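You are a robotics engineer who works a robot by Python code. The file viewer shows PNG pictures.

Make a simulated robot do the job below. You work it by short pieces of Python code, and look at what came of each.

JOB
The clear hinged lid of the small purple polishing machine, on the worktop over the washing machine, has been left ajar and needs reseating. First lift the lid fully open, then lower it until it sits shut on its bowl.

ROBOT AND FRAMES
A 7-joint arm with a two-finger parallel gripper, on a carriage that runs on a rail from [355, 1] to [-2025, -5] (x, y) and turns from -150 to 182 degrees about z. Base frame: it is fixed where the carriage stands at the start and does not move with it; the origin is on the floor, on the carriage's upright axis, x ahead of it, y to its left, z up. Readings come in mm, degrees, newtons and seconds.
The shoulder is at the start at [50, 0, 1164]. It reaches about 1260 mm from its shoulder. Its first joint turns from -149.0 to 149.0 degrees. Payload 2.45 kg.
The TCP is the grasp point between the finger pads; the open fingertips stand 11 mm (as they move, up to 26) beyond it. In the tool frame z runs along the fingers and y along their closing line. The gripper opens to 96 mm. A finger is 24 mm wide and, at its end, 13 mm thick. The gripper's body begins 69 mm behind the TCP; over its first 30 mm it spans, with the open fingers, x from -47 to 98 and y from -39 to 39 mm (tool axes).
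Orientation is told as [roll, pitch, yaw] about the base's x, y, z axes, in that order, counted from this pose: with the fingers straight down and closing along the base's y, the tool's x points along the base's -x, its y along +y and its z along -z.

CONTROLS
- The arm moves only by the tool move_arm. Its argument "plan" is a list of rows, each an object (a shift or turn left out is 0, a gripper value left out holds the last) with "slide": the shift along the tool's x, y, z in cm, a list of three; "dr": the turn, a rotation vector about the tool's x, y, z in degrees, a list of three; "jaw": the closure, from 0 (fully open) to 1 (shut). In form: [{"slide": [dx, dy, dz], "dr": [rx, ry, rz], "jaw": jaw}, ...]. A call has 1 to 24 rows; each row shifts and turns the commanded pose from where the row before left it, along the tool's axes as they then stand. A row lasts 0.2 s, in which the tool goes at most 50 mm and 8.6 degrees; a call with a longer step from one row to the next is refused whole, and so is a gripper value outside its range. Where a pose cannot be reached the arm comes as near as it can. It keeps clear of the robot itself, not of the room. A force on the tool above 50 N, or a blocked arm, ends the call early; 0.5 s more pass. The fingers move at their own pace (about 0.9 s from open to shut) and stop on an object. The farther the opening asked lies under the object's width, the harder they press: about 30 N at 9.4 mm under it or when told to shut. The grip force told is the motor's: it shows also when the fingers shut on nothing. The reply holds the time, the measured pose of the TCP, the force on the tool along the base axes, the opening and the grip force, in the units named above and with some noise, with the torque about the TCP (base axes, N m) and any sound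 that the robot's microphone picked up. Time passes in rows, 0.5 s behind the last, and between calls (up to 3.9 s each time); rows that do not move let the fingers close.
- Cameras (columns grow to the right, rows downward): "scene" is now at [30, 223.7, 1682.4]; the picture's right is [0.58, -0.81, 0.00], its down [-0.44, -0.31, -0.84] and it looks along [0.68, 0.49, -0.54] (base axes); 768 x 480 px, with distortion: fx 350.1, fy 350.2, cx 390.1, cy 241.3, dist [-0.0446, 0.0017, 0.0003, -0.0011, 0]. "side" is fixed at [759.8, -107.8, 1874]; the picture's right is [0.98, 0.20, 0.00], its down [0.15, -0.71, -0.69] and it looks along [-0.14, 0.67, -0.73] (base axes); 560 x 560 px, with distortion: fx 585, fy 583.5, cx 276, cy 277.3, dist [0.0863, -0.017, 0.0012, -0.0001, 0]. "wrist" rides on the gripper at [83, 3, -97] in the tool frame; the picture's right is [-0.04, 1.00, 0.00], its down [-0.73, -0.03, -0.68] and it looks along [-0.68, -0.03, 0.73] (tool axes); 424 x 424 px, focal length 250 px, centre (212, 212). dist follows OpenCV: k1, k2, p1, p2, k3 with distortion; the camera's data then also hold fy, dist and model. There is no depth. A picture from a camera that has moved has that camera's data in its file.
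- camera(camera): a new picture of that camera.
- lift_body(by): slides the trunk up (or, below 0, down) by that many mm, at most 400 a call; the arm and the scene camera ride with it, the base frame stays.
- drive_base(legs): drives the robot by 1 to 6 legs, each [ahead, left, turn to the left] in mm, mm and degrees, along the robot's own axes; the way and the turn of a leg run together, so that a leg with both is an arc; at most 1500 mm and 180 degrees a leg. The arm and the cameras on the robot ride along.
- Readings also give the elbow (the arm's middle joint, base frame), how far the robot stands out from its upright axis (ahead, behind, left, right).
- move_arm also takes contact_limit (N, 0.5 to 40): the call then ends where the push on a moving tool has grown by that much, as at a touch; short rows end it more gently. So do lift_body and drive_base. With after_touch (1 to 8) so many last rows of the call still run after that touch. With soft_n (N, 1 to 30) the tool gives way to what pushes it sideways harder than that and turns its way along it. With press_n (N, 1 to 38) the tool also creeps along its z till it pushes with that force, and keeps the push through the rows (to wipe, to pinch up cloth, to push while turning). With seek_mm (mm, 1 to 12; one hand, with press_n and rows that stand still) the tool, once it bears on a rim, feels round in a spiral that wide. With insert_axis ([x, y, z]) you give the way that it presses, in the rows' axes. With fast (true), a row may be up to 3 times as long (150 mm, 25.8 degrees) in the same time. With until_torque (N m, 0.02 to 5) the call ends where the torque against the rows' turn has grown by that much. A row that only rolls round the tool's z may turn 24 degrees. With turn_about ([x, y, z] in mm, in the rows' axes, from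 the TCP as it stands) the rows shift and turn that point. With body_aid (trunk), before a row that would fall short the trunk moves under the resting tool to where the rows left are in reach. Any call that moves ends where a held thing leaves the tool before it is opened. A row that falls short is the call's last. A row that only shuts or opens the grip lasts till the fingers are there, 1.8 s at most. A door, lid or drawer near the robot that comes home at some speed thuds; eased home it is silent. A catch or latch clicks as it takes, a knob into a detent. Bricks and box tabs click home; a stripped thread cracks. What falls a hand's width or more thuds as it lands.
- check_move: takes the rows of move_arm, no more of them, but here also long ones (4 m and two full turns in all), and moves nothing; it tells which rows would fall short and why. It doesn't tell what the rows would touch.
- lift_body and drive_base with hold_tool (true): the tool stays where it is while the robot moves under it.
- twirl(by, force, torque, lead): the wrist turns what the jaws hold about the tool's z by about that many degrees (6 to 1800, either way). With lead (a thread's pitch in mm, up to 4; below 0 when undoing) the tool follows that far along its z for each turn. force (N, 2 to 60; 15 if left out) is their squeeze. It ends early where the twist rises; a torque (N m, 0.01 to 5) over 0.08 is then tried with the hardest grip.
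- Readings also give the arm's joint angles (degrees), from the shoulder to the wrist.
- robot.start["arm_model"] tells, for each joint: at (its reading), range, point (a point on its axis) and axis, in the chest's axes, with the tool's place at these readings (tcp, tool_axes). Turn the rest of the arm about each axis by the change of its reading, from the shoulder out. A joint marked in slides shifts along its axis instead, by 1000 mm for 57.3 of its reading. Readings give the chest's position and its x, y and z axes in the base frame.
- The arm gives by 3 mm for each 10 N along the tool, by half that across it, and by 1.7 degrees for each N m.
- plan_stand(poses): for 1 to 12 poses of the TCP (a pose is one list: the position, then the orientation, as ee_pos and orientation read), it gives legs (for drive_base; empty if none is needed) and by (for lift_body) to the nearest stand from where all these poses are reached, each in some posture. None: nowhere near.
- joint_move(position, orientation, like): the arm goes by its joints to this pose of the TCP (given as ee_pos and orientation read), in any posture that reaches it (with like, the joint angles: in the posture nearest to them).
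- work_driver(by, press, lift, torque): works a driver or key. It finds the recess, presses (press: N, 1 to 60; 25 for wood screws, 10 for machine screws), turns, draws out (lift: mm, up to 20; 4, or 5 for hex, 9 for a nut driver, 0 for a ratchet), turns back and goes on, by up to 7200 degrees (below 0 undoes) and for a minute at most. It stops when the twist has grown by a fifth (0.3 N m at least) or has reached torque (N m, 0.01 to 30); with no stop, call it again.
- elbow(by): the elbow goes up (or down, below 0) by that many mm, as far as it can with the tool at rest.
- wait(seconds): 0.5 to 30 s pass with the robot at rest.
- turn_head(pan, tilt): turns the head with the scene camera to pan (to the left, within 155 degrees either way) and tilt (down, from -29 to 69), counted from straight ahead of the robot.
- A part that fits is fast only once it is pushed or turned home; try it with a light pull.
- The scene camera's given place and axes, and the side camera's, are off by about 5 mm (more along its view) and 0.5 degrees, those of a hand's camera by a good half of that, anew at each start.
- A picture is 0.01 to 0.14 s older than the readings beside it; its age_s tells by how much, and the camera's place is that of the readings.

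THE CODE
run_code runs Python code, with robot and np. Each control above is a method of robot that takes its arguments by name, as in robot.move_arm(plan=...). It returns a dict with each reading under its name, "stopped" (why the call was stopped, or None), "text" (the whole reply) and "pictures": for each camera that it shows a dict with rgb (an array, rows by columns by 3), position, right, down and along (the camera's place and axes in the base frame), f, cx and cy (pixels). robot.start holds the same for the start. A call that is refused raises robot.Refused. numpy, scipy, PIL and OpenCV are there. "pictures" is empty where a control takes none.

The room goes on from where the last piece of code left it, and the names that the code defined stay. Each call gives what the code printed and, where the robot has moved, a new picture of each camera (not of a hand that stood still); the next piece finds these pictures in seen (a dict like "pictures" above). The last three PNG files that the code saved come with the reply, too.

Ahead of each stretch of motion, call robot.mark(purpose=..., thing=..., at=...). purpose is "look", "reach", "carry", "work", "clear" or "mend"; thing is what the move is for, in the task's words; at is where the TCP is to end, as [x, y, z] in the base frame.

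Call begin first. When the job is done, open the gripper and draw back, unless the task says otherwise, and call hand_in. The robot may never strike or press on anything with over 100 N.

Request:
begin()

```text
The code runs in /workdir/runs/start0.
t: 0.0
ee_pos: [160.6, 599.6, 999.9]
orientation: [0.0, 0.1, 0.0]
wrist_force: [-0.3, 0.3, 0.0]
ft_torque: [0.01, -0.01, 0.0]
opening: 96.3
gripper_force: 0.1
joint angles: [-79.5, 95.0, 4.5, 4.2, 0.0, -95.0, 79.5]
elbow: [142.9, 498.9, 1206.2]
trunk travel left (down, up): [-669.0, 41.0]
robot x, y, heading: [3.0, -3.0, 0.2]
stands out: [565.0, 2235.0, 669.0, 218.0]
chest position: [-0.1, -0.1, 1163.6]
chest axes: [[1.0, 0.0, 0.0], [0.0, 1.0, 0.0], [0.0, 0.0, 1.0]]
head pan, tilt: [35.6, 32.7]
at 0 s; pictures: scene, wrist, side
```

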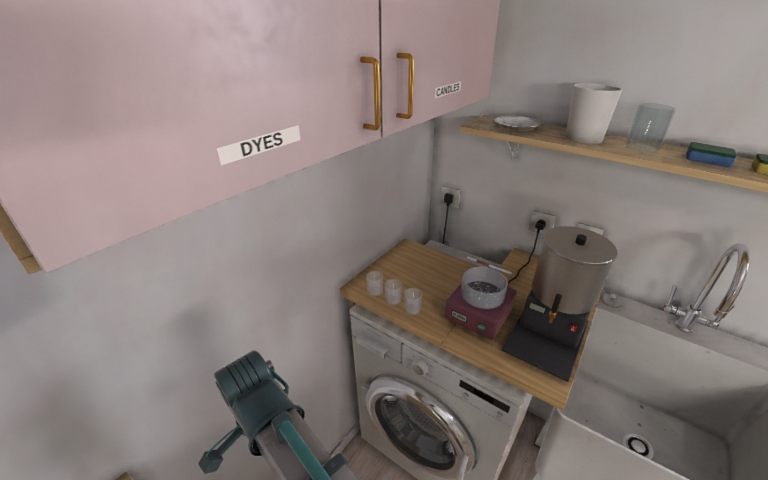

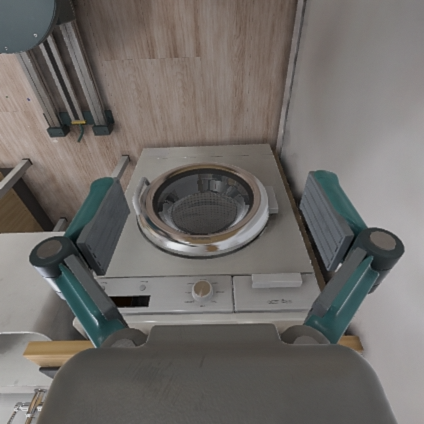

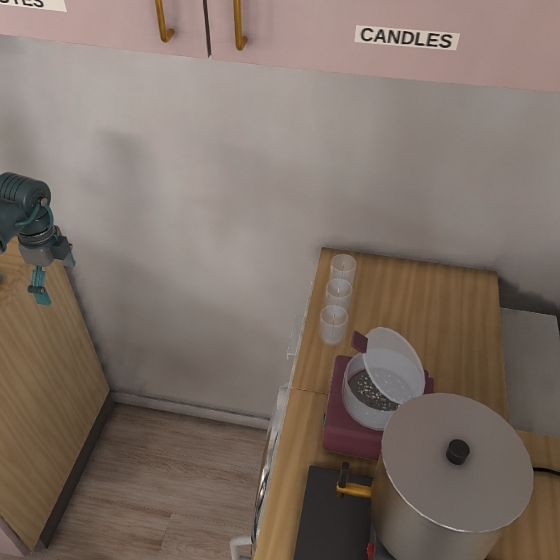

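```python
import cv2, json
from PIL import Image
S=robot.start
print(S.keys())
print(json.dumps(S['arm_model'],default=lambda o:np.array(o).tolist()))
for k,v in S['pictures'].items():
    print(k,{a:(b if a!='rgb' else b.shape) for a,b in v.items()})
def crop(p,box,s,name):
    im=Image.fromarray(p['rgb'] if isinstance(p,dict) else p).crop(box)
    im=im.resize((int(im.width*s),int(im.height*s)),Image.BICUBIC); im.save(name)
crop(S['pictures']['scene'],(430,240,540,350),8,'a.png')
crop(S['pictures']['side'],(310,310,460,470),6,'b.png')
```

```text
dict_keys(['stopped', 'text', 't', 'ee_pos', 'orientation', 'wrist_force', 'ft_torque', 'opening', 'gripper_force', 'joint angles', 'elbow', 'trunk travel left (down, up)', 'robot x, y, heading', 'stands out', 'chest position', 'chest axes', 'head pan, tilt', 'pictures', 'arm_model'])
{"at": [-79.45, 94.98, 4.45, 4.23, -0.01, -94.98, 79.45], "range": [[-147.0, 147.0], [38.0, 138.0], [0.0, 17.0], [0.0, 17.0], [-164.0, 164.0], [-115.0, 115.0], [-172.0, 172.0]], "point": [[50.0, 0.0, -130.0], [50.0, 0.0, 0.0], [126.2, 409.1, 36.3], [143.3, 501.0, 44.4], [143.3, 501.0, 44.4], [161.5, 599.0, 53.1], [161.5, 599.0, -11.9]], "axis": [[0.0, 0.0, -1.0], [0.9831, -0.1831, 0.0], [0.1824, 0.9794, 0.0868], [0.1824, 0.9794, 0.0868], [0.1824, 0.9794, 0.0868], [0.9831, -0.1831, 0.0001], [0.0001, 0.0, -1.0]], "slides": [false, false, true, true, false, false, false], "tcp": [161.6, 599.0, -163.5], "tool_axes": [[-1.0, 0.0001, -0.0001], [0.0001, 1.0, 0.0], [0.0001, 0.0, -1.0]]}
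scene {'position': array([  30. ,  223.7, 1682.4]), 'right': array([ 0.5819, -0.8132,  0.    ]), 'down': array([-0.4391, -0.3142, -0.8417]), 'along': array([ 0.6845,  0.4898, -0.54  ]), 'f': 350.1, 'cx': 390.1, 'cy': 241.3, 'fy': 350.2, 'dist': array([-0.0446,  0.0017,  0.0003, -0.0011,  0.    ]), 'model': 'radial', 'age_s': 0.03, 'rgb': (480, 768, 3)}
wrist {'position': array([  78.3,  603.2, 1098.1]), 'right': array([ 3.960e-02,  9.992e-01, -9.000e-04]), 'down': array([ 0.7332, -0.0285,  0.6794]), 'along': array([ 0.6789, -0.0275, -0.7338]), 'f': 249.9, 'cx': 212.0, 'cy': 212.0, 'age_s': 0.039, 'rgb': (424, 424, 3)}
side {'position': array([ 759.8, -107.8, 1874. ]), 'right': array([0.979 , 0.2038, 0.    ]), 'down': array([ 0.1479, -0.7107, -0.6877]), 'along': array([-0.1401,  0.6733, -0.726 ]), 'f': 585.0, 'cx': 276.0, 'cy': 277.3, 'fy': 583.5, 'dist': array([ 0.0863, -0.017 ,  0.0012, -0.0001,  0.    ]), 'model': 'radial', 'age_s': 0.019, 'rgb': (560, 560, 3)}
at 0 s; pictures: a.png, b.png
```

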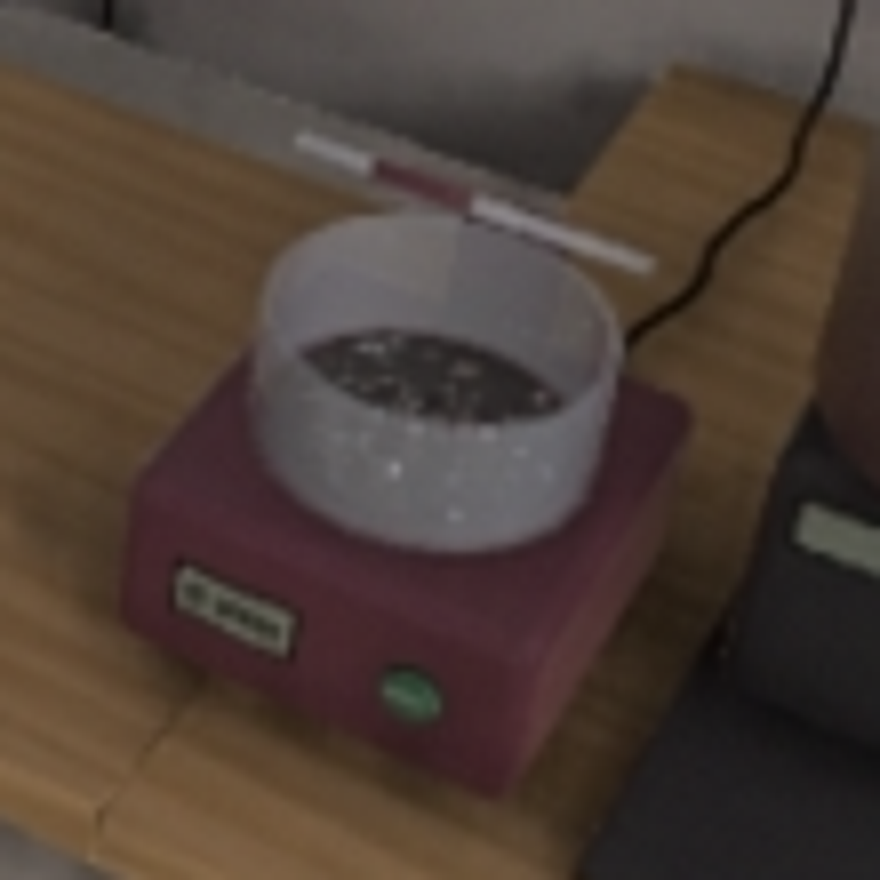

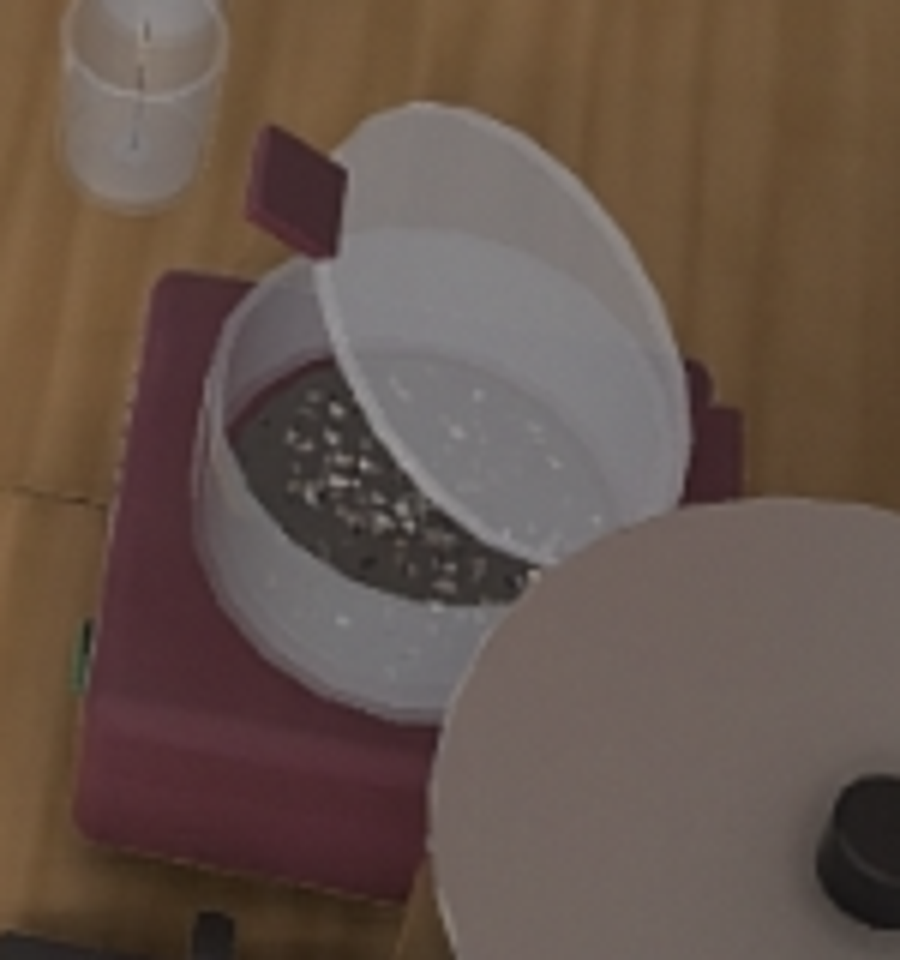

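```python
def avgpic(cam,n=8):
    ps=[robot.camera(camera=cam)['pictures'][cam] for i in range(n)]
    p=dict(ps[-1]); p['rgbf']=np.mean([q['rgb'].astype(float) for q in ps],0); p['rgb']=p['rgbf'].round().astype(np.uint8)
    return p
sc=avgpic('scene'); sd=avgpic('side')
def KD(p):
    K=np.array([[p['f'],0,p['cx']],[0,p.get('fy',p['f']),p['cy']],[0,0,1.]])
    return K,np.array(p.get('dist',np.zeros(5)),float)
def RM(p): return np.array([p['right'],p['down'],p['along']],float)
def ray(p,uv):
    K,D=KD(p); x=cv2.undistortPoints(np.array([[uv]],float),K,D)[0,0]
    d=RM(p).T@np.array([x[0],x[1],1]); return np.array(p['position'],float),d/np.linalg.norm(d)
def proj(p,X):
    K,D=KD(p); X=np.atleast_2d(np.array(X,float)); Xc=(X-p['position'])@RM(p).T
    return cv2.projectPoints(Xc,np.zeros(3),np.zeros(3),K,D)[0][:,0]
def tri(*obs):
    A=np.zeros((3,3));b=np.zeros(3);rs=[ray(p,uv) for p,uv in obs]
    for o,d in rs:
        M=np.eye(3)-np.outer(d,d);A+=M;b+=M@o
    X=np.linalg.solve(A,b)
    return X.round(1),[round(float(np.linalg.norm(np.cross(X-o,d))),1) for o,d in rs]
def onz(p,uv,z):
    o,d=ray(p,uv); return (o+d*(z-o[2])/d[2]).round(1)
def crop(p,box,s,name,pts=None,gain=1.0,lines=None):
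    a=p.get('rgbf',p['rgb']).astype(np.float32)[box[1]:box[3],box[0]:box[2]]
    a=cv2.resize(a,None,fx=s,fy=s,interpolation=cv2.INTER_CUBIC)
    a=np.ascontiguousarray(np.clip(a*gain,0,255).astype(np.uint8))
    if pts is not None:
        for uv in proj(p,pts):
            q=((uv-np.array(box[:2])+0.5)*s-0.5).round().astype(int)
            cv2.circle(a,(int(q[0]),int(q[1])),2,(0,255,0),-1)
    Image.fromarray(a).save(name)
def unc(box,s,xy): return tuple((np.array(xy)+0.5)/s-0.5+np.array(box[:2]))
crop(sc,(430,240,540,350),8,'a.png',gain=1.6)
crop(sd,(310,310,460,470),6,'b.png',gain=1.6)
A=lambda x,y:(sc,unc((430,240),8,(x,y))); B=lambda x,y:(sd,unc((310,310),6,(x,y)))
print('tab left',tri(A(374,170),B(268,128)))
print('tab right',tri(A(468,202),B(248,218)))
print('button',tri(A(410,697),B(78,655)))
print('base front right bottom',tri(A(497,797),B(78,838)))
print('base front left top',tri(A(135,490),B(158,275)))
print('worktop corner',tri((sc,(340.5,290)),(sd,(322,248))))
print('pot knob',tri((sc,(581,237)),(sd,(458.5,449))))
print(sc['position'],sc['along'])
```

```text
tab left (array([ 763.1,  472.9, 1148.9]), [2.5, 2.5])
tab right (array([ 761.2,  440.3, 1151.5]), [3.0, 3.0])
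button (array([731.8, 418.4, 964.8]), [2.0, 2.0])
base front right bottom (array([739.6, 382.8, 928.7]), [0.7, 0.7])
base front left top (array([737.5, 532. , 997. ]), [2.3, 2.3])
worktop corner (array([662. , 883.1, 920.1]), [6.4, 6.4])
pot knob (array([ 901.8,  261.9, 1227.1]), [0.9, 0.9])
[  30.   223.7 1682.4] [ 0.6845  0.4898 -0.54  ]
at 0 s; pictures: a.png, b.png
```

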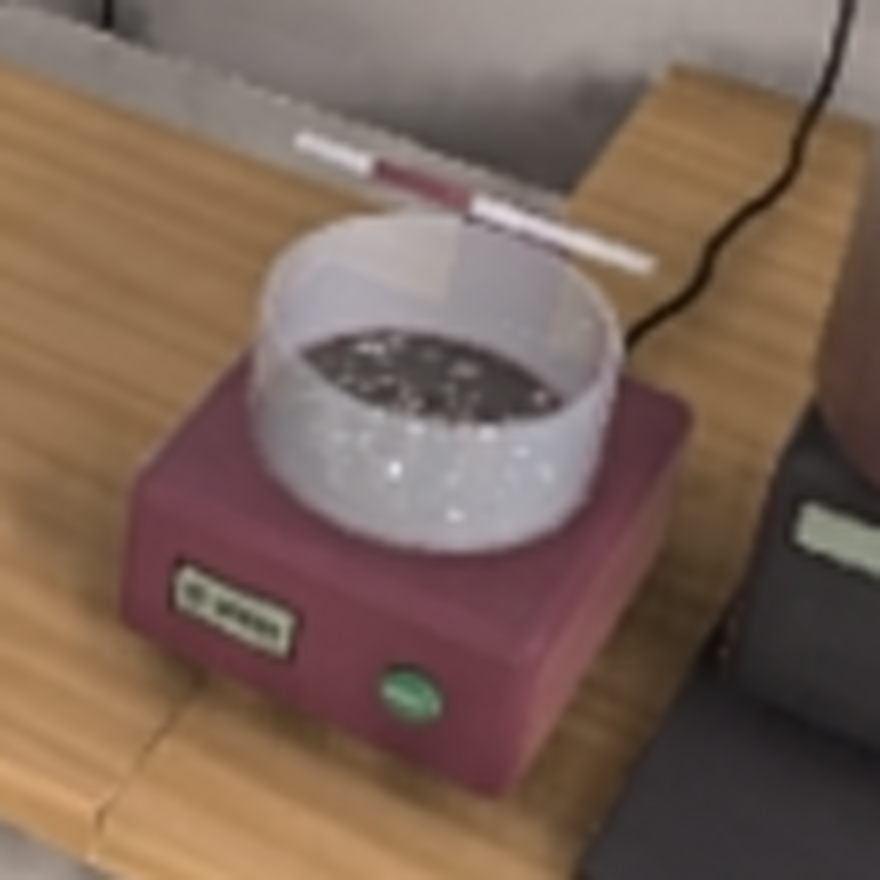

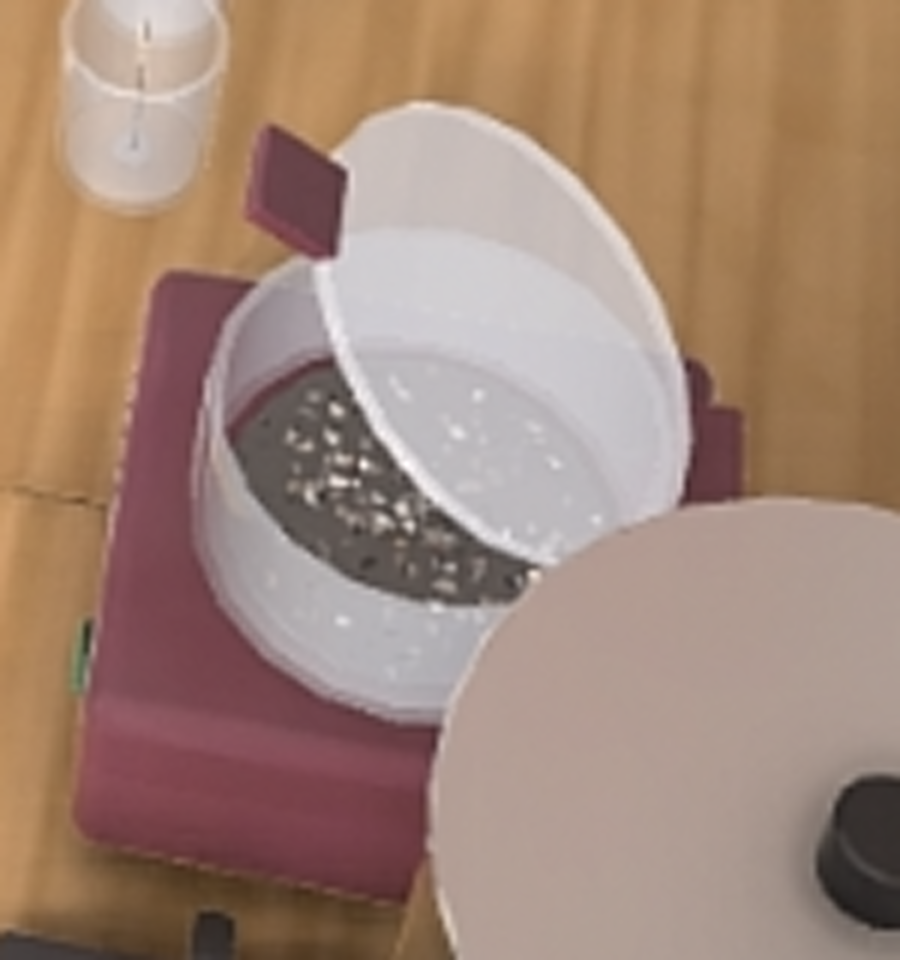

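```python
from scipy.optimize import least_squares
from scipy.spatial.transform import Rotation as Rot
rimA=[(258,320),(275,265),(330,225),(420,210),(520,230),(590,285),(620,345),(590,390),(530,418),(450,422),(370,405),(300,365)]
rimB=[(208,400),(222,330),(262,280),(340,240),(420,228),(500,242),(580,280),(650,340),(222,450),(262,520),(330,575),(400,602),(470,607)]
lidB=[(420,102),(370,118),(335,152),(318,285),(335,360),(385,445),(450,515),(520,558),(490,118),(560,170),(630,250),(675,340),(692,430),(680,495)]
botA=[(262,460),(310,510),(380,542),(460,553),(540,535),(590,490)]
botB=[(195,520),(215,590),(270,660),(340,706),(410,724)]
def circ_res(obs,c,n,r):
    out=[]
    u=np.cross(n,[0,1,0]);u/=np.linalg.norm(u);v=np.cross(n,u)
    t=np.linspace(0,2*np.pi,1440);P=c+r*(np.outer(np.cos(t),u)+np.outer(np.sin(t),v))
    cache={}
    for p,uv in obs:
        if id(p) not in cache: cache[id(p)]=proj(p,P)
        out.append(np.min(np.linalg.norm(cache[id(p)]-uv,axis=1)))
    return out,P
up=np.array([0,0,1.])
obs=[A(*q) for q in rimA]+[B(*q) for q in rimB]
f=least_squares(lambda x:circ_res(obs,x[:3],up,x[3])[0],[820,457,1055,62],diff_step=1e-3);print('rim',f.x,f.fun.round(1));rim=f.x
obs=[A(*q) for q in botA]+[B(*q) for q in botB]
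f=least_squares(lambda x:circ_res(obs,x[:3],up,x[3])[0],[820,457,1000,62],diff_step=1e-3);print('bot',f.x,f.fun.round(1))
obs=[B(*q) for q in lidB]
def nl(a,ps): return Rot.from_euler('z',ps,degrees=True).apply([np.sin(np.radians(a)),0,np.cos(np.radians(a))])
def rl(x):
    n=nl(x[4],x[5]); r,P=circ_res(obs,x[:3],n,x[3])
    q=proj(sc,P); l=q[q[:,0].argmin()];rr=q[q[:,0].argmax()]
    return np.r_[r,l-A(296,138)[1],rr-A(655,267)[1],(sc['position']-x[:3])@n/10]
f=least_squares(rl,[830,457,1095,64,36,0.5],diff_step=1e-3);print('lid',f.x,f.fun.round(1));lid=f.x
n=nl(lid[4],lid[5])
def onpl(p,uv,c,n):
    o,d=ray(p,uv);return (o+d*((c-o)@n)/(d@n)).round(1)
for q in [(273,126),(262,205),(348,168),(336,256)]: print('tab top',onpl(*B(*q),lid[:3]+3*n,n))
for q in [(742,410),(740,495),(712,407),(700,360)]: print('hinge blk',[onz(*B(*q),z) for z in (997,rim[2])])
print('base edges',[onz(*B(*q),997) for q in [(155,290),(120,480),(90,690)]],[onz(*A(*q),925) for q in [(125,622),(300,707),(485,795)]])
print('worktop edge',[onz(sd,q,922) for q in [(322,248),(292,387),(255,555)]],[onz(sc,q,922) for q in [(340.5,290),(565,404)]])
crop(sc,(320,60,768,420),2.5,'a.png',gain=1.4)
```

```text
rim [ 820.99105363  461.55792722 1056.79318477   62.43642889] [0.5 1.7 1.6 0.8 0.  0.2 1.2 0.5 0.3 0.1 0.1 0.1 0.5 0.5 0.  0.4 0.1 0.
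 0.4 1.8 0.3 0.1 0.1 0.4 1.2]
bot [820.82289296 459.2291361  999.44289731  61.59398572] [0.2 0.2 0.4 0.6 0.7 1.2 0.1 0.3 0.6 0.3 0.5]
lid [ 8.32842306e+02  4.59840528e+02  1.10031071e+03  6.63293935e+01
  3.55865304e+01 -4.54091683e-02] [ 0.2  0.2  0.1  0.2  0.8  0.1  0.3  0.8  0.3  0.2  0.4  0.7  0.5  0.4
 -1.1 -1.2 -0.2 -0.6  0.6]
tab top [ 764.7  473.9 1152.7]
tab top [ 764.8  447.9 1152.7]
tab top [ 785.6  476.1 1137.8]
tab top [ 785.3  446.9 1138. ]
hinge blk [array([911.6, 522.5, 997. ]), array([ 901.3,  479.5, 1056.8])]
hinge blk [array([911.6, 493. , 997. ]), array([ 901.2,  452. , 1056.8])]
hinge blk [array([903.1, 521.7, 997. ]), array([ 893.3,  478.8, 1056.8])]
hinge blk [array([899.2, 537.8, 997. ]), array([ 889.7,  493.8, 1056.8])]
base edges [array([737.8, 529.1, 997. ]), array([736.8, 460.4, 997. ]), array([738.1, 391.9, 997. ])] [array([742.9, 530.4, 925. ]), array([741.6, 458.1, 925. ]), array([741. , 386.7, 925. ])]
worktop edge [array([662.6, 890.3, 922. ]), array([664.3, 500. , 922. ]), array([663.8, 196.3, 922. ])] [array([655.8, 873.2, 922. ]), array([655.9, 162.7, 922. ])]
at 0 s; pictures: a.png
```

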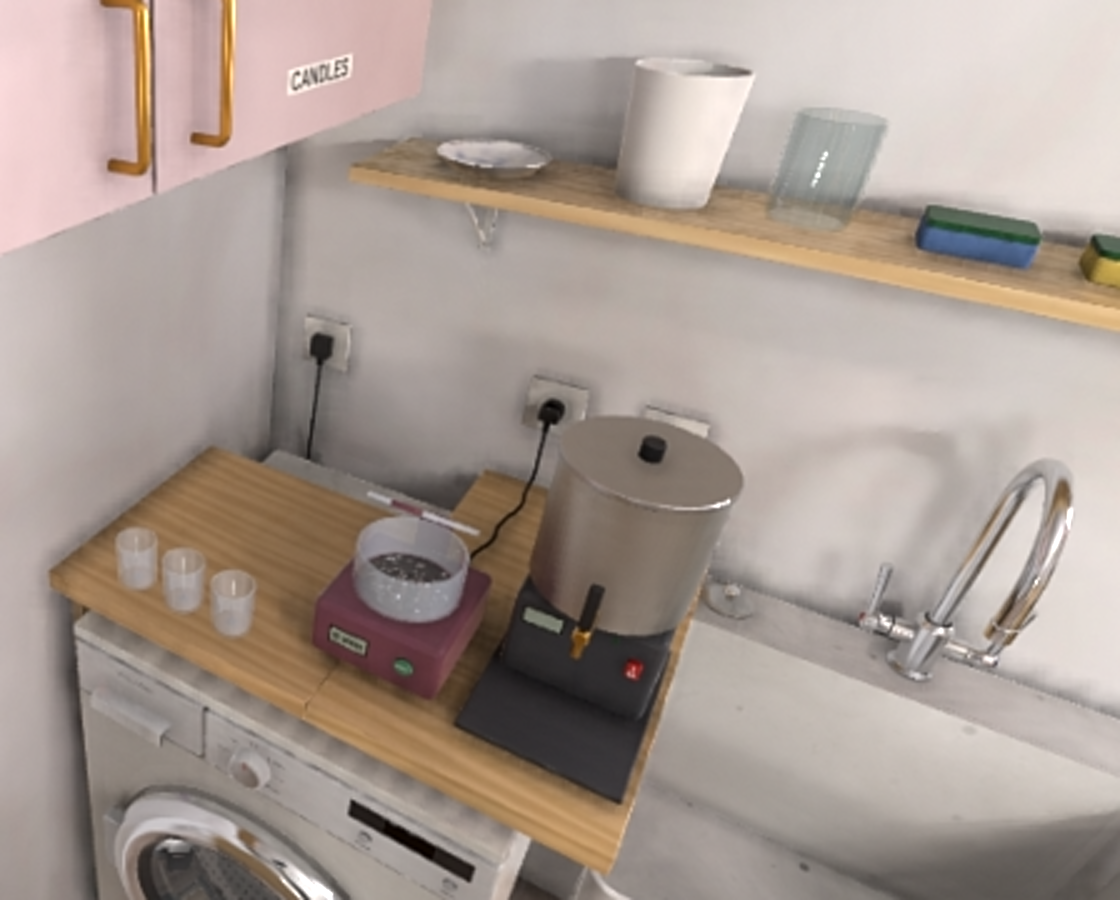

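```python
print('cab gap bottom',tri((sc,(381,137)),(sd,(210,57))))
print('handle',tri((sc,(410,116)),(sd,(241,48))))
C=lambda x,y:(sc,unc((320,60),2.5,(x,y)))
w=onz(*C(485,471),922);print('worktop back',w)
ex=np.array([1.,0,0]);ey=np.array([0,1.,0])
sb=onpl(*C(410,139),w,ex);print('shelf back',sb,'front',onz(*C(352,166),sb[2]),onz(*C(1110,298),sb[2]))
print('pot rim',[onz(sd,q,1205) for q in [(382,445),(445,393),(532,480),(470,531)]])
print('glass',tri((sc,(413.5,293)),(sd,(334,315))))
H=np.array([891,460,1059.])
def Rtool(beta,yaw=0):
    b=np.radians(beta); z=np.array([np.cos(b),0,-np.sin(b)]); y=ey; x=np.cross(y,z)
    return Rot.from_euler('z',yaw,degrees=True).as_matrix()@np.c_[x,y,z]
R0=np.diag([-1.,1,-1])
def ori(R): return Rot.from_matrix(R@R0.T).as_euler('xyz',degrees=True)
def Rof(o): return Rot.from_euler('xyz',o,degrees=True).as_matrix()@R0
def rad(th): t=np.radians(th); return np.array([-np.cos(t),0,np.sin(t)])
poses=[]
for th,be in [(0,20),(36,45),(70,70),(100,92),(115,100)]:
    R=Rtool(be);P=H+148*rad(th)-15*R[:,2];poses.append(list(P.round(1))+list(ori(R).round(1)))
    W=P-216.6*R[:,2]
    s=''
    for bx in (0,100,200):
        a=W-np.array([50+bx,0,1164]);s+=' | %d: L=%.0f ang=%.0f'%(bx,np.linalg.norm(a),np.degrees(np.arccos(a@R[:,2]/np.linalg.norm(a))))
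    print(th,P.round(),ori(R).round(),W.round(),s)
print(robot.plan_stand(poses=[[float(x) for x in p] for p in poses])['text'])
crop(sd,(0,160,130,320),6,'a.png',gain=1.5)
crop(sc,(180,330,380,480),5,'b.png',gain=1.5)
```

```text
cab gap bottom (array([ 524.4,  598.9, 1507.7]), [3.7, 3.7])
handle (array([ 574.5,  571. , 1538.1]), [3.3, 3.3])
worktop back [1236.4  489.7  922. ]
shelf back [1236.4  686.6 1400.4] front [1054.2  687.2 1400.4] [1089.1  -53.4 1400.4]
pot rim [array([ 816.1,  260.8, 1205. ]), array([ 891. ,  352.4, 1205. ]), array([ 988.7,  254.8, 1205. ]), array([ 917.3,  180. , 1205. ])]
glass (array([720.7, 633.4, 987.9]), [2.9, 2.9])
0 [ 729.  460. 1064.] [  0. -70.   0.] [ 525.  460. 1138.]  | 0: L=662 ang=47 | 100: L=594 ang=53 | 200: L=537 ang=60
36 [ 761.  460. 1157.] [  0. -45.   0.] [ 607.  460. 1310.]  | 0: L=737 ang=67 | 100: L=665 ang=71 | 200: L=601 ang=76
70 [ 835.  460. 1212.] [  0. -20.   0.] [ 761.  460. 1416.]  | 0: L=884 ang=90 | 100: L=805 ang=92 | 200: L=732 ang=95
100 [ 917.  460. 1220.] [0. 2. 0.] [ 925.  460. 1436.]  | 0: L=1025 ang=107 | 100: L=941 ang=109 | 200: L=861 ang=110
115 [ 956.  460. 1208.] [ 0. 10.  0.] [ 994.  460. 1421.]  | 0: L=1081 ang=113 | 100: L=995 ang=114 | 200: L=912 ang=115
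legs: [[222.6, 0.5, 0.0]]
by: 0.0
at 0 s; pictures: scene, wrist, side, a.png, b.png
```

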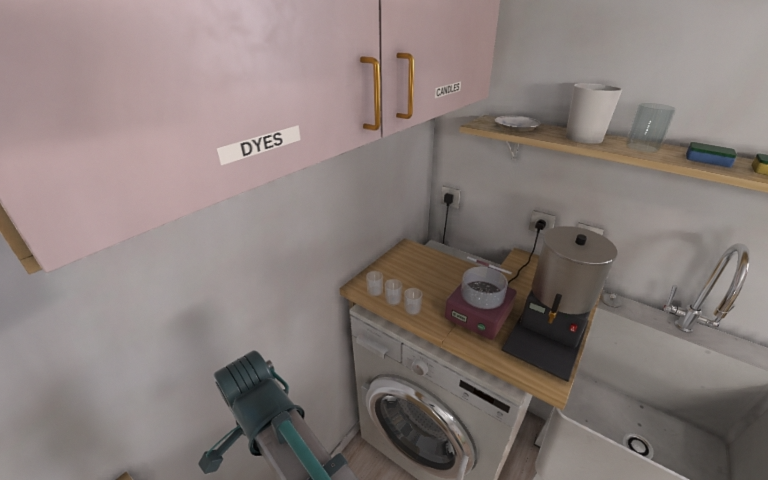

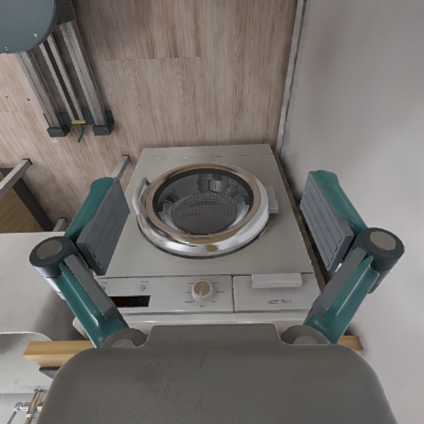

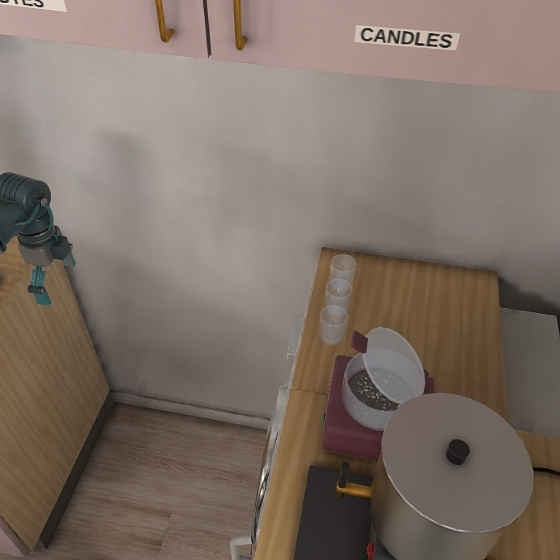

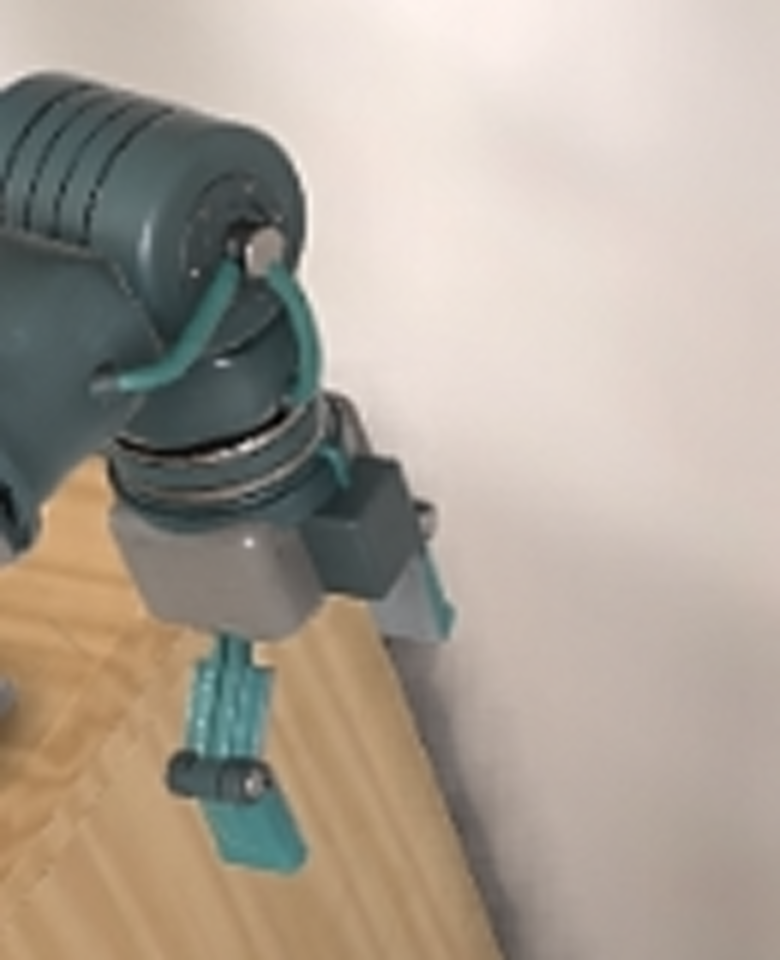

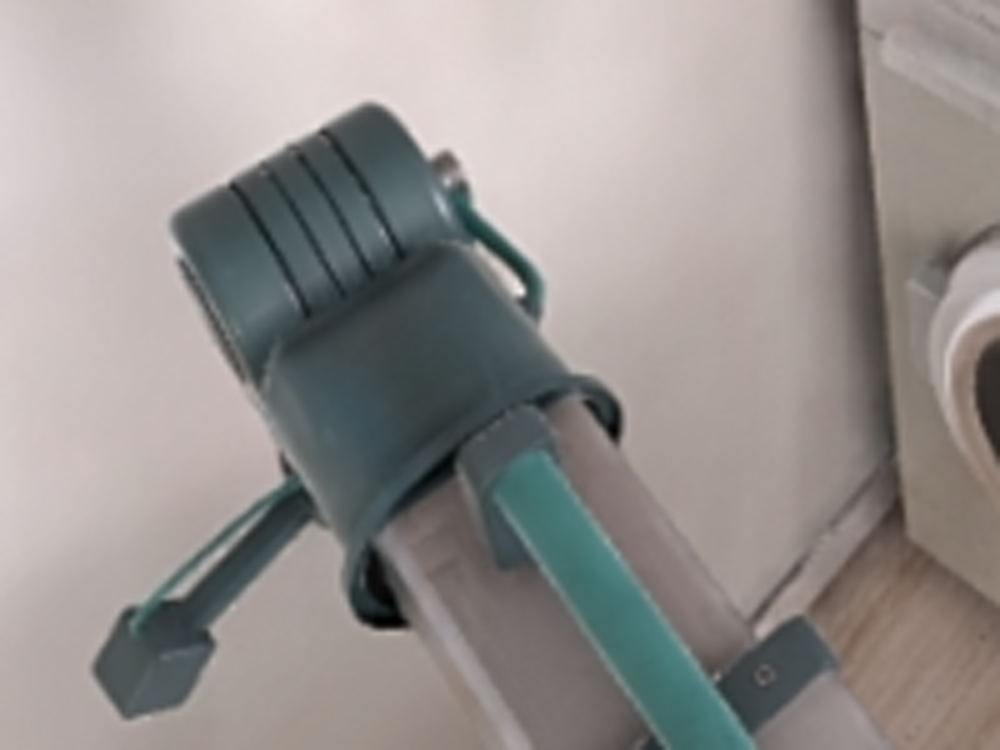

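```python
def rows_from(P,R,targets):
    rows=[]
    for t in targets:
        P2,R2=t[0],t[1]
        r={'slide':[float(v) for v in R.T@(P2-P)/10],'dr':[float(v) for v in Rot.from_matrix(R.T@R2).as_rotvec(degrees=True)]}
        if len(t)>2 and t[2] is not None: r['jaw']=float(t[2])
        rows.append(r);P,R=P2,R2
    return rows
def pose(r): return np.array(r['ee_pos'],float),Rof(r['orientation'])
def line(P,R,P2,R2,n,j0=None,j1=None,ease=True):
    rv=Rot.from_matrix(R.T@R2).as_rotvec();out=[]
    for i in range(1,n+1):
        s=i/n
        if ease: s=0.5-0.5*np.cos(np.pi*s)
        out.append((P+(P2-P)*s,R@Rot.from_rotvec(rv*s).as_matrix(),None if j1 is None else (j1 if j0 is None else j0+(j1-j0)*s)))
    return out
Ppre=H+212*rad(35.6);Rg=Rtool(35.6)
robot.mark(purpose='reach',thing='clear hinged lid of the polishing machine',at=[float(v) for v in Ppre])
r=robot.drive_base(legs=[[150,0,0]]);print(r['text'])
P,R=pose(r)
plan=rows_from(P,R,line(P,R,Ppre,Rg,17,None,0.4))
c=robot.check_move(plan=plan);print(c)
```

```text
t: 1.6
ee_pos: [309.3, 598.9, 999.6]
orientation: [0.0, 0.1, 0.0]
wrist_force: [1.1, -0.8, 0.4]
ft_torque: [0.0, -0.03, 0.0]
opening: 96.3
gripper_force: 0.0
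joint angles: [-79.5, 95.0, 4.4, 4.2, 0.0, -95.0, 79.5]
elbow: [287.4, 498.1, 1208.7]
trunk travel left (down, up): [-669.0, 41.0]
robot x, y, heading: [147.1, 2.9, -0.3]
stands out: [417.0, 2384.0, 669.0, 219.0]
chest position: [148.5, 0.3, 1163.9]
chest axes: [[1.0, -0.0001, -0.0002], [0.0001, 1.0, 0.0], [0.0002, 0.0, 1.0]]
head pan, tilt: [35.6, 32.7]
{'stopped': None, 'text': 'every row is in reach', 'every row is in reach': '', 'pictures': {}}
at 2 s; pictures: scene, wrist, side
```

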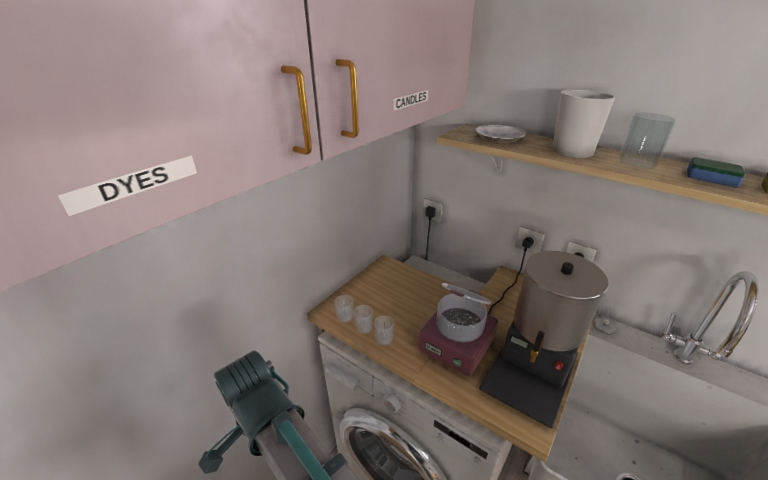

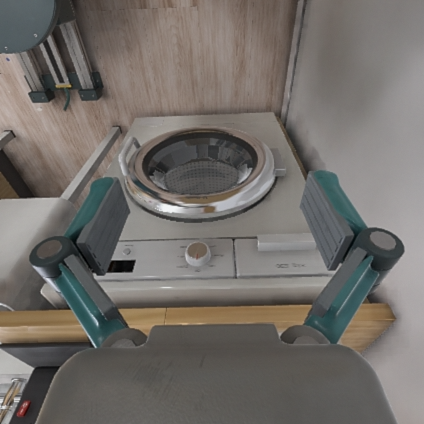

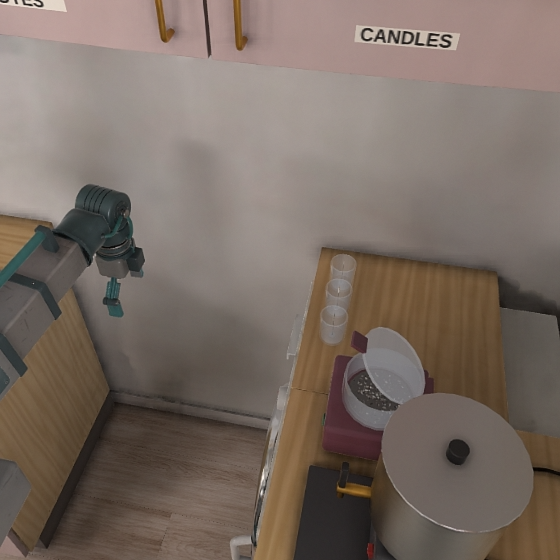

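```python
sc2=avgpic('scene')
print('shelf corner',tri((sc,(460.5,126)),(sc2,(437,137.5))))
r=robot.move_arm(plan=plan);print(r['text']);print(Ppre)
w1=avgpic('wrist');sd1=avgpic('side');sc3=avgpic('scene')
def nrm(th): t=np.radians(th); return np.array([np.sin(t),0,np.cos(t)])
def model(th,H=H):
    t=np.linspace(0,2*np.pi,48,endpoint=False)
    L=H+70*rad(th)+65*(np.outer(np.cos(t),rad(th))+np.outer(np.sin(t),ey))
    Bw=H+np.array([-70,0,-2.5])+62*(np.outer(np.cos(t),ex)+np.outer(np.sin(t),ey))
    T=[H+a*rad(th)+b*ey+c*nrm(th) for a in(131,157) for b in(-14,14) for c in(-3,3)]
    return np.r_[L,Bw,T]
crop(w1,(0,0,424,424),2.5,'a.png',gain=1.3)
crop(w1,(0,0,424,424),2.5,'b.png',pts=model(35.6),gain=1.3)
crop(sd1,(240,260,460,470),4,'c.png',pts=model(35.6),gain=1.4)
```

```text
shelf corner (array([1042.4,  681.6, 1403.4]), [0.6, 0.6])
t: 5.4
ee_pos: [718.8, 459.6, 1182.3]
orientation: [-0.1, -54.3, 0.3]
wrist_force: [0.3, 0.5, -0.9]
ft_torque: [-0.01, 0.0, 0.04]
opening: 57.9
gripper_force: 0.1
joint angles: [-53.2, 104.3, 3.9, 3.7, -43.4, -70.9, 55.1]
elbow: [485.1, 379.3, 1286.3]
joints allow a turn about the tool's z of: [110.0, -220.0]
trunk travel left (down, up): [-669.0, 41.0]
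robot x, y, heading: [146.1, -2.7, 0.2]
stands out: [596.0, 2384.0, 511.0, 218.0]
chest position: [148.9, 0.2, 1163.9]
chest axes: [[1.0, -0.0001, 0.0], [0.0001, 1.0, 0.0], [0.0, 0.0, 1.0]]
head pan, tilt: [35.6, 32.7]
[ 718.62263866  460.         1182.41006967]
at 5 s; pictures: scene, wrist, side, a.png, b.png, c.png
```

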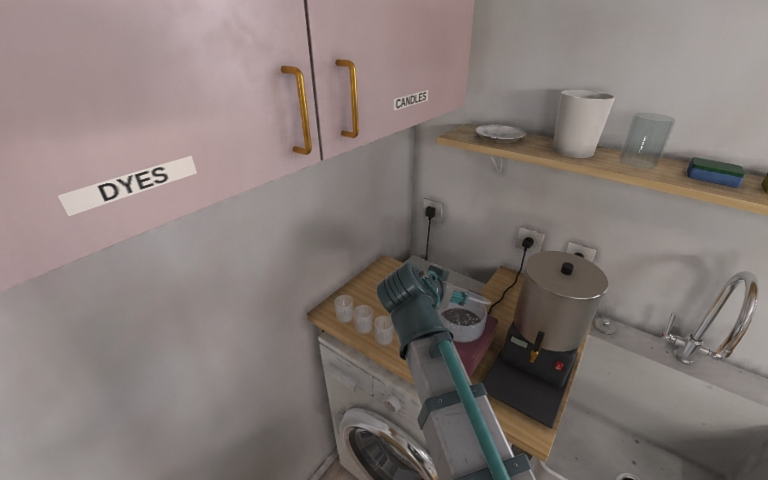

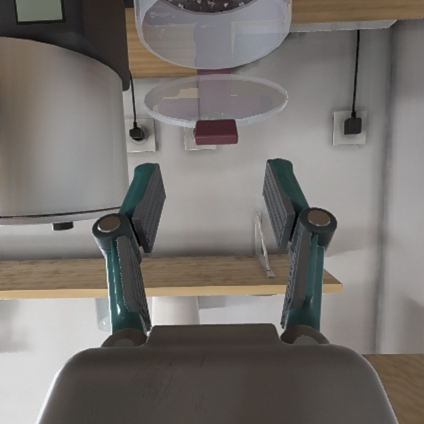

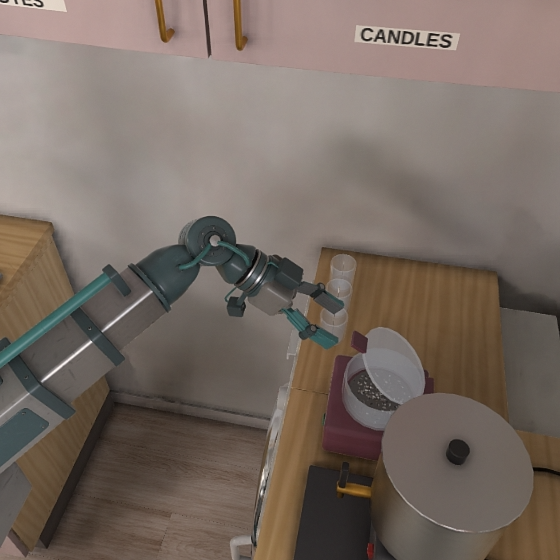

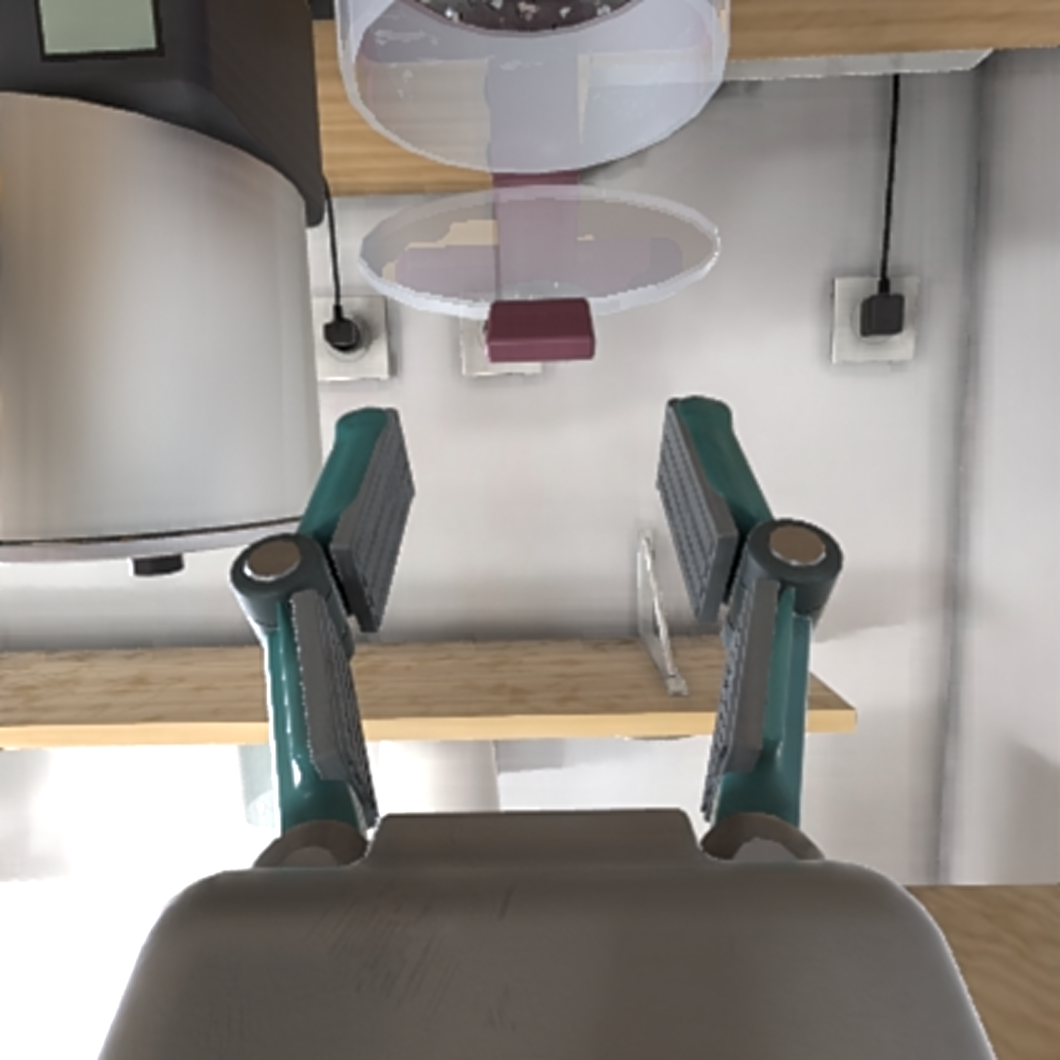

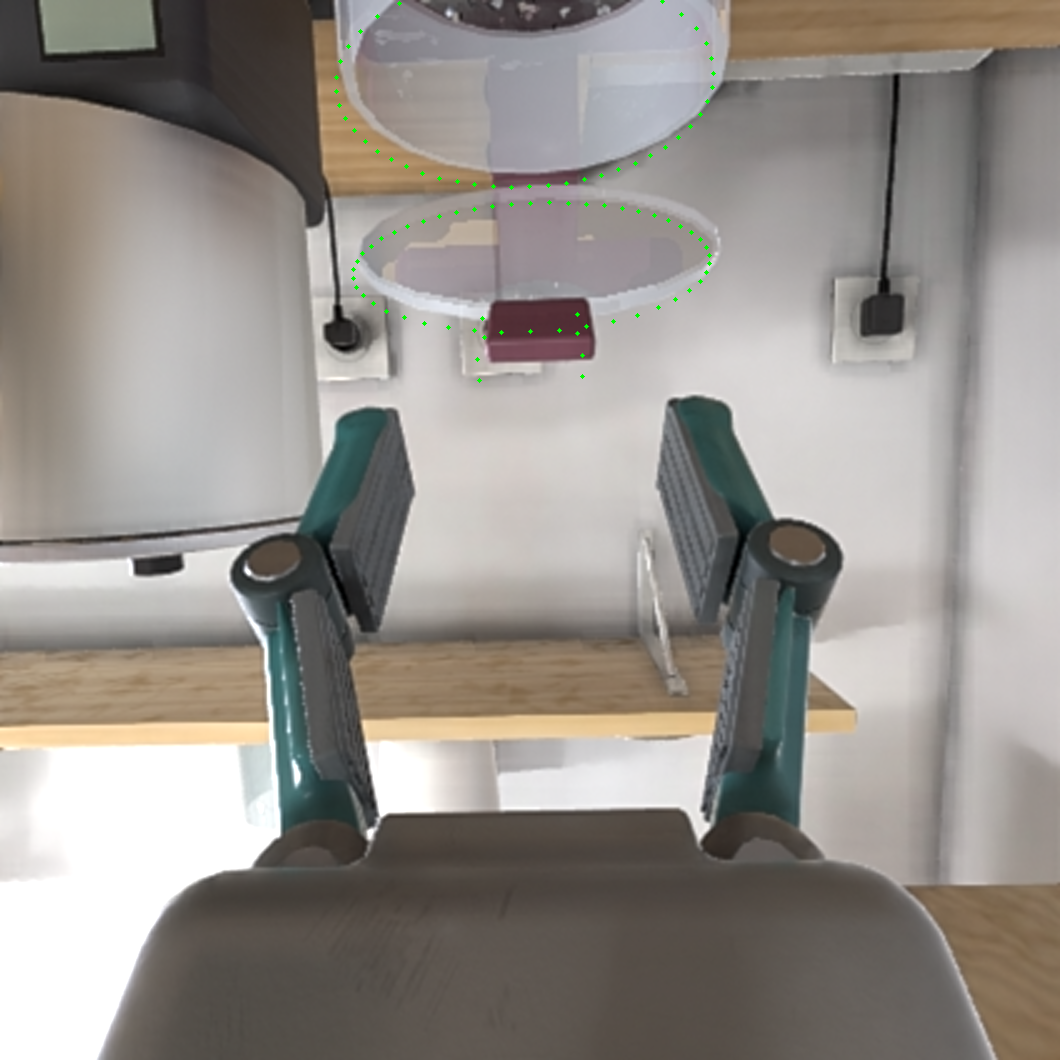

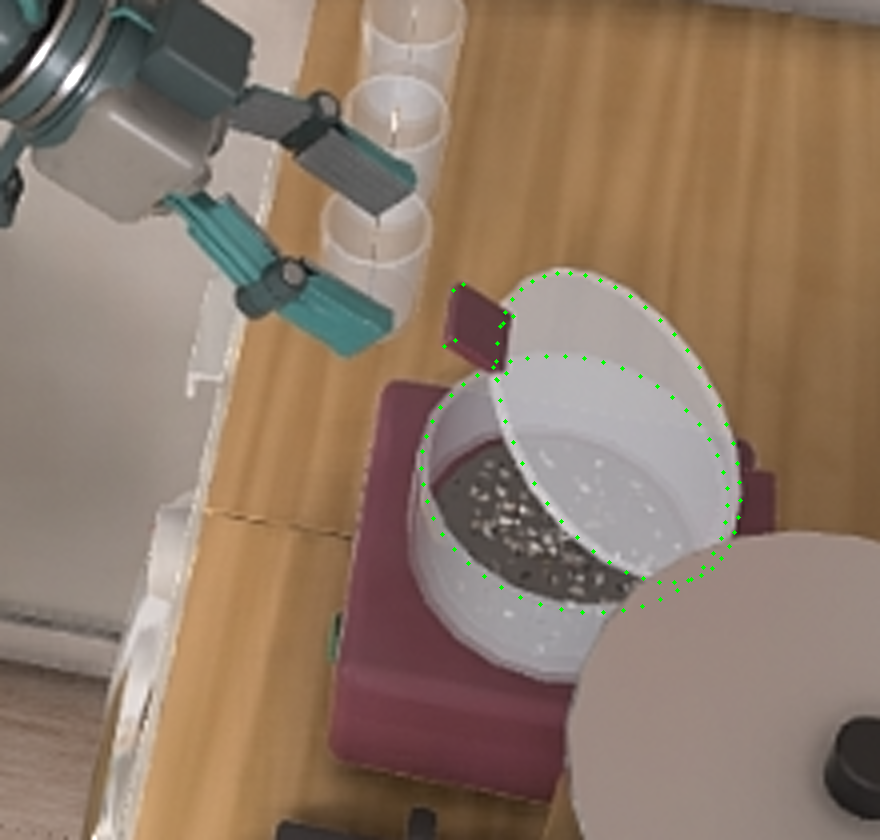

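```python
crop(w1,(125,0,305,210),5,'a.png',gain=1.3)
crop(sd1,(300,285,380,365),12,'b.png',gain=1.6)
P1,R1=pose(r)
print(w1['position'],R1.T@(w1['position']-P1))
```

```text
[ 590.8  463.3 1173.3] [ 81.98969794   4.19792107 -98.68514017]
at 5 s; pictures: a.png, b.png
```

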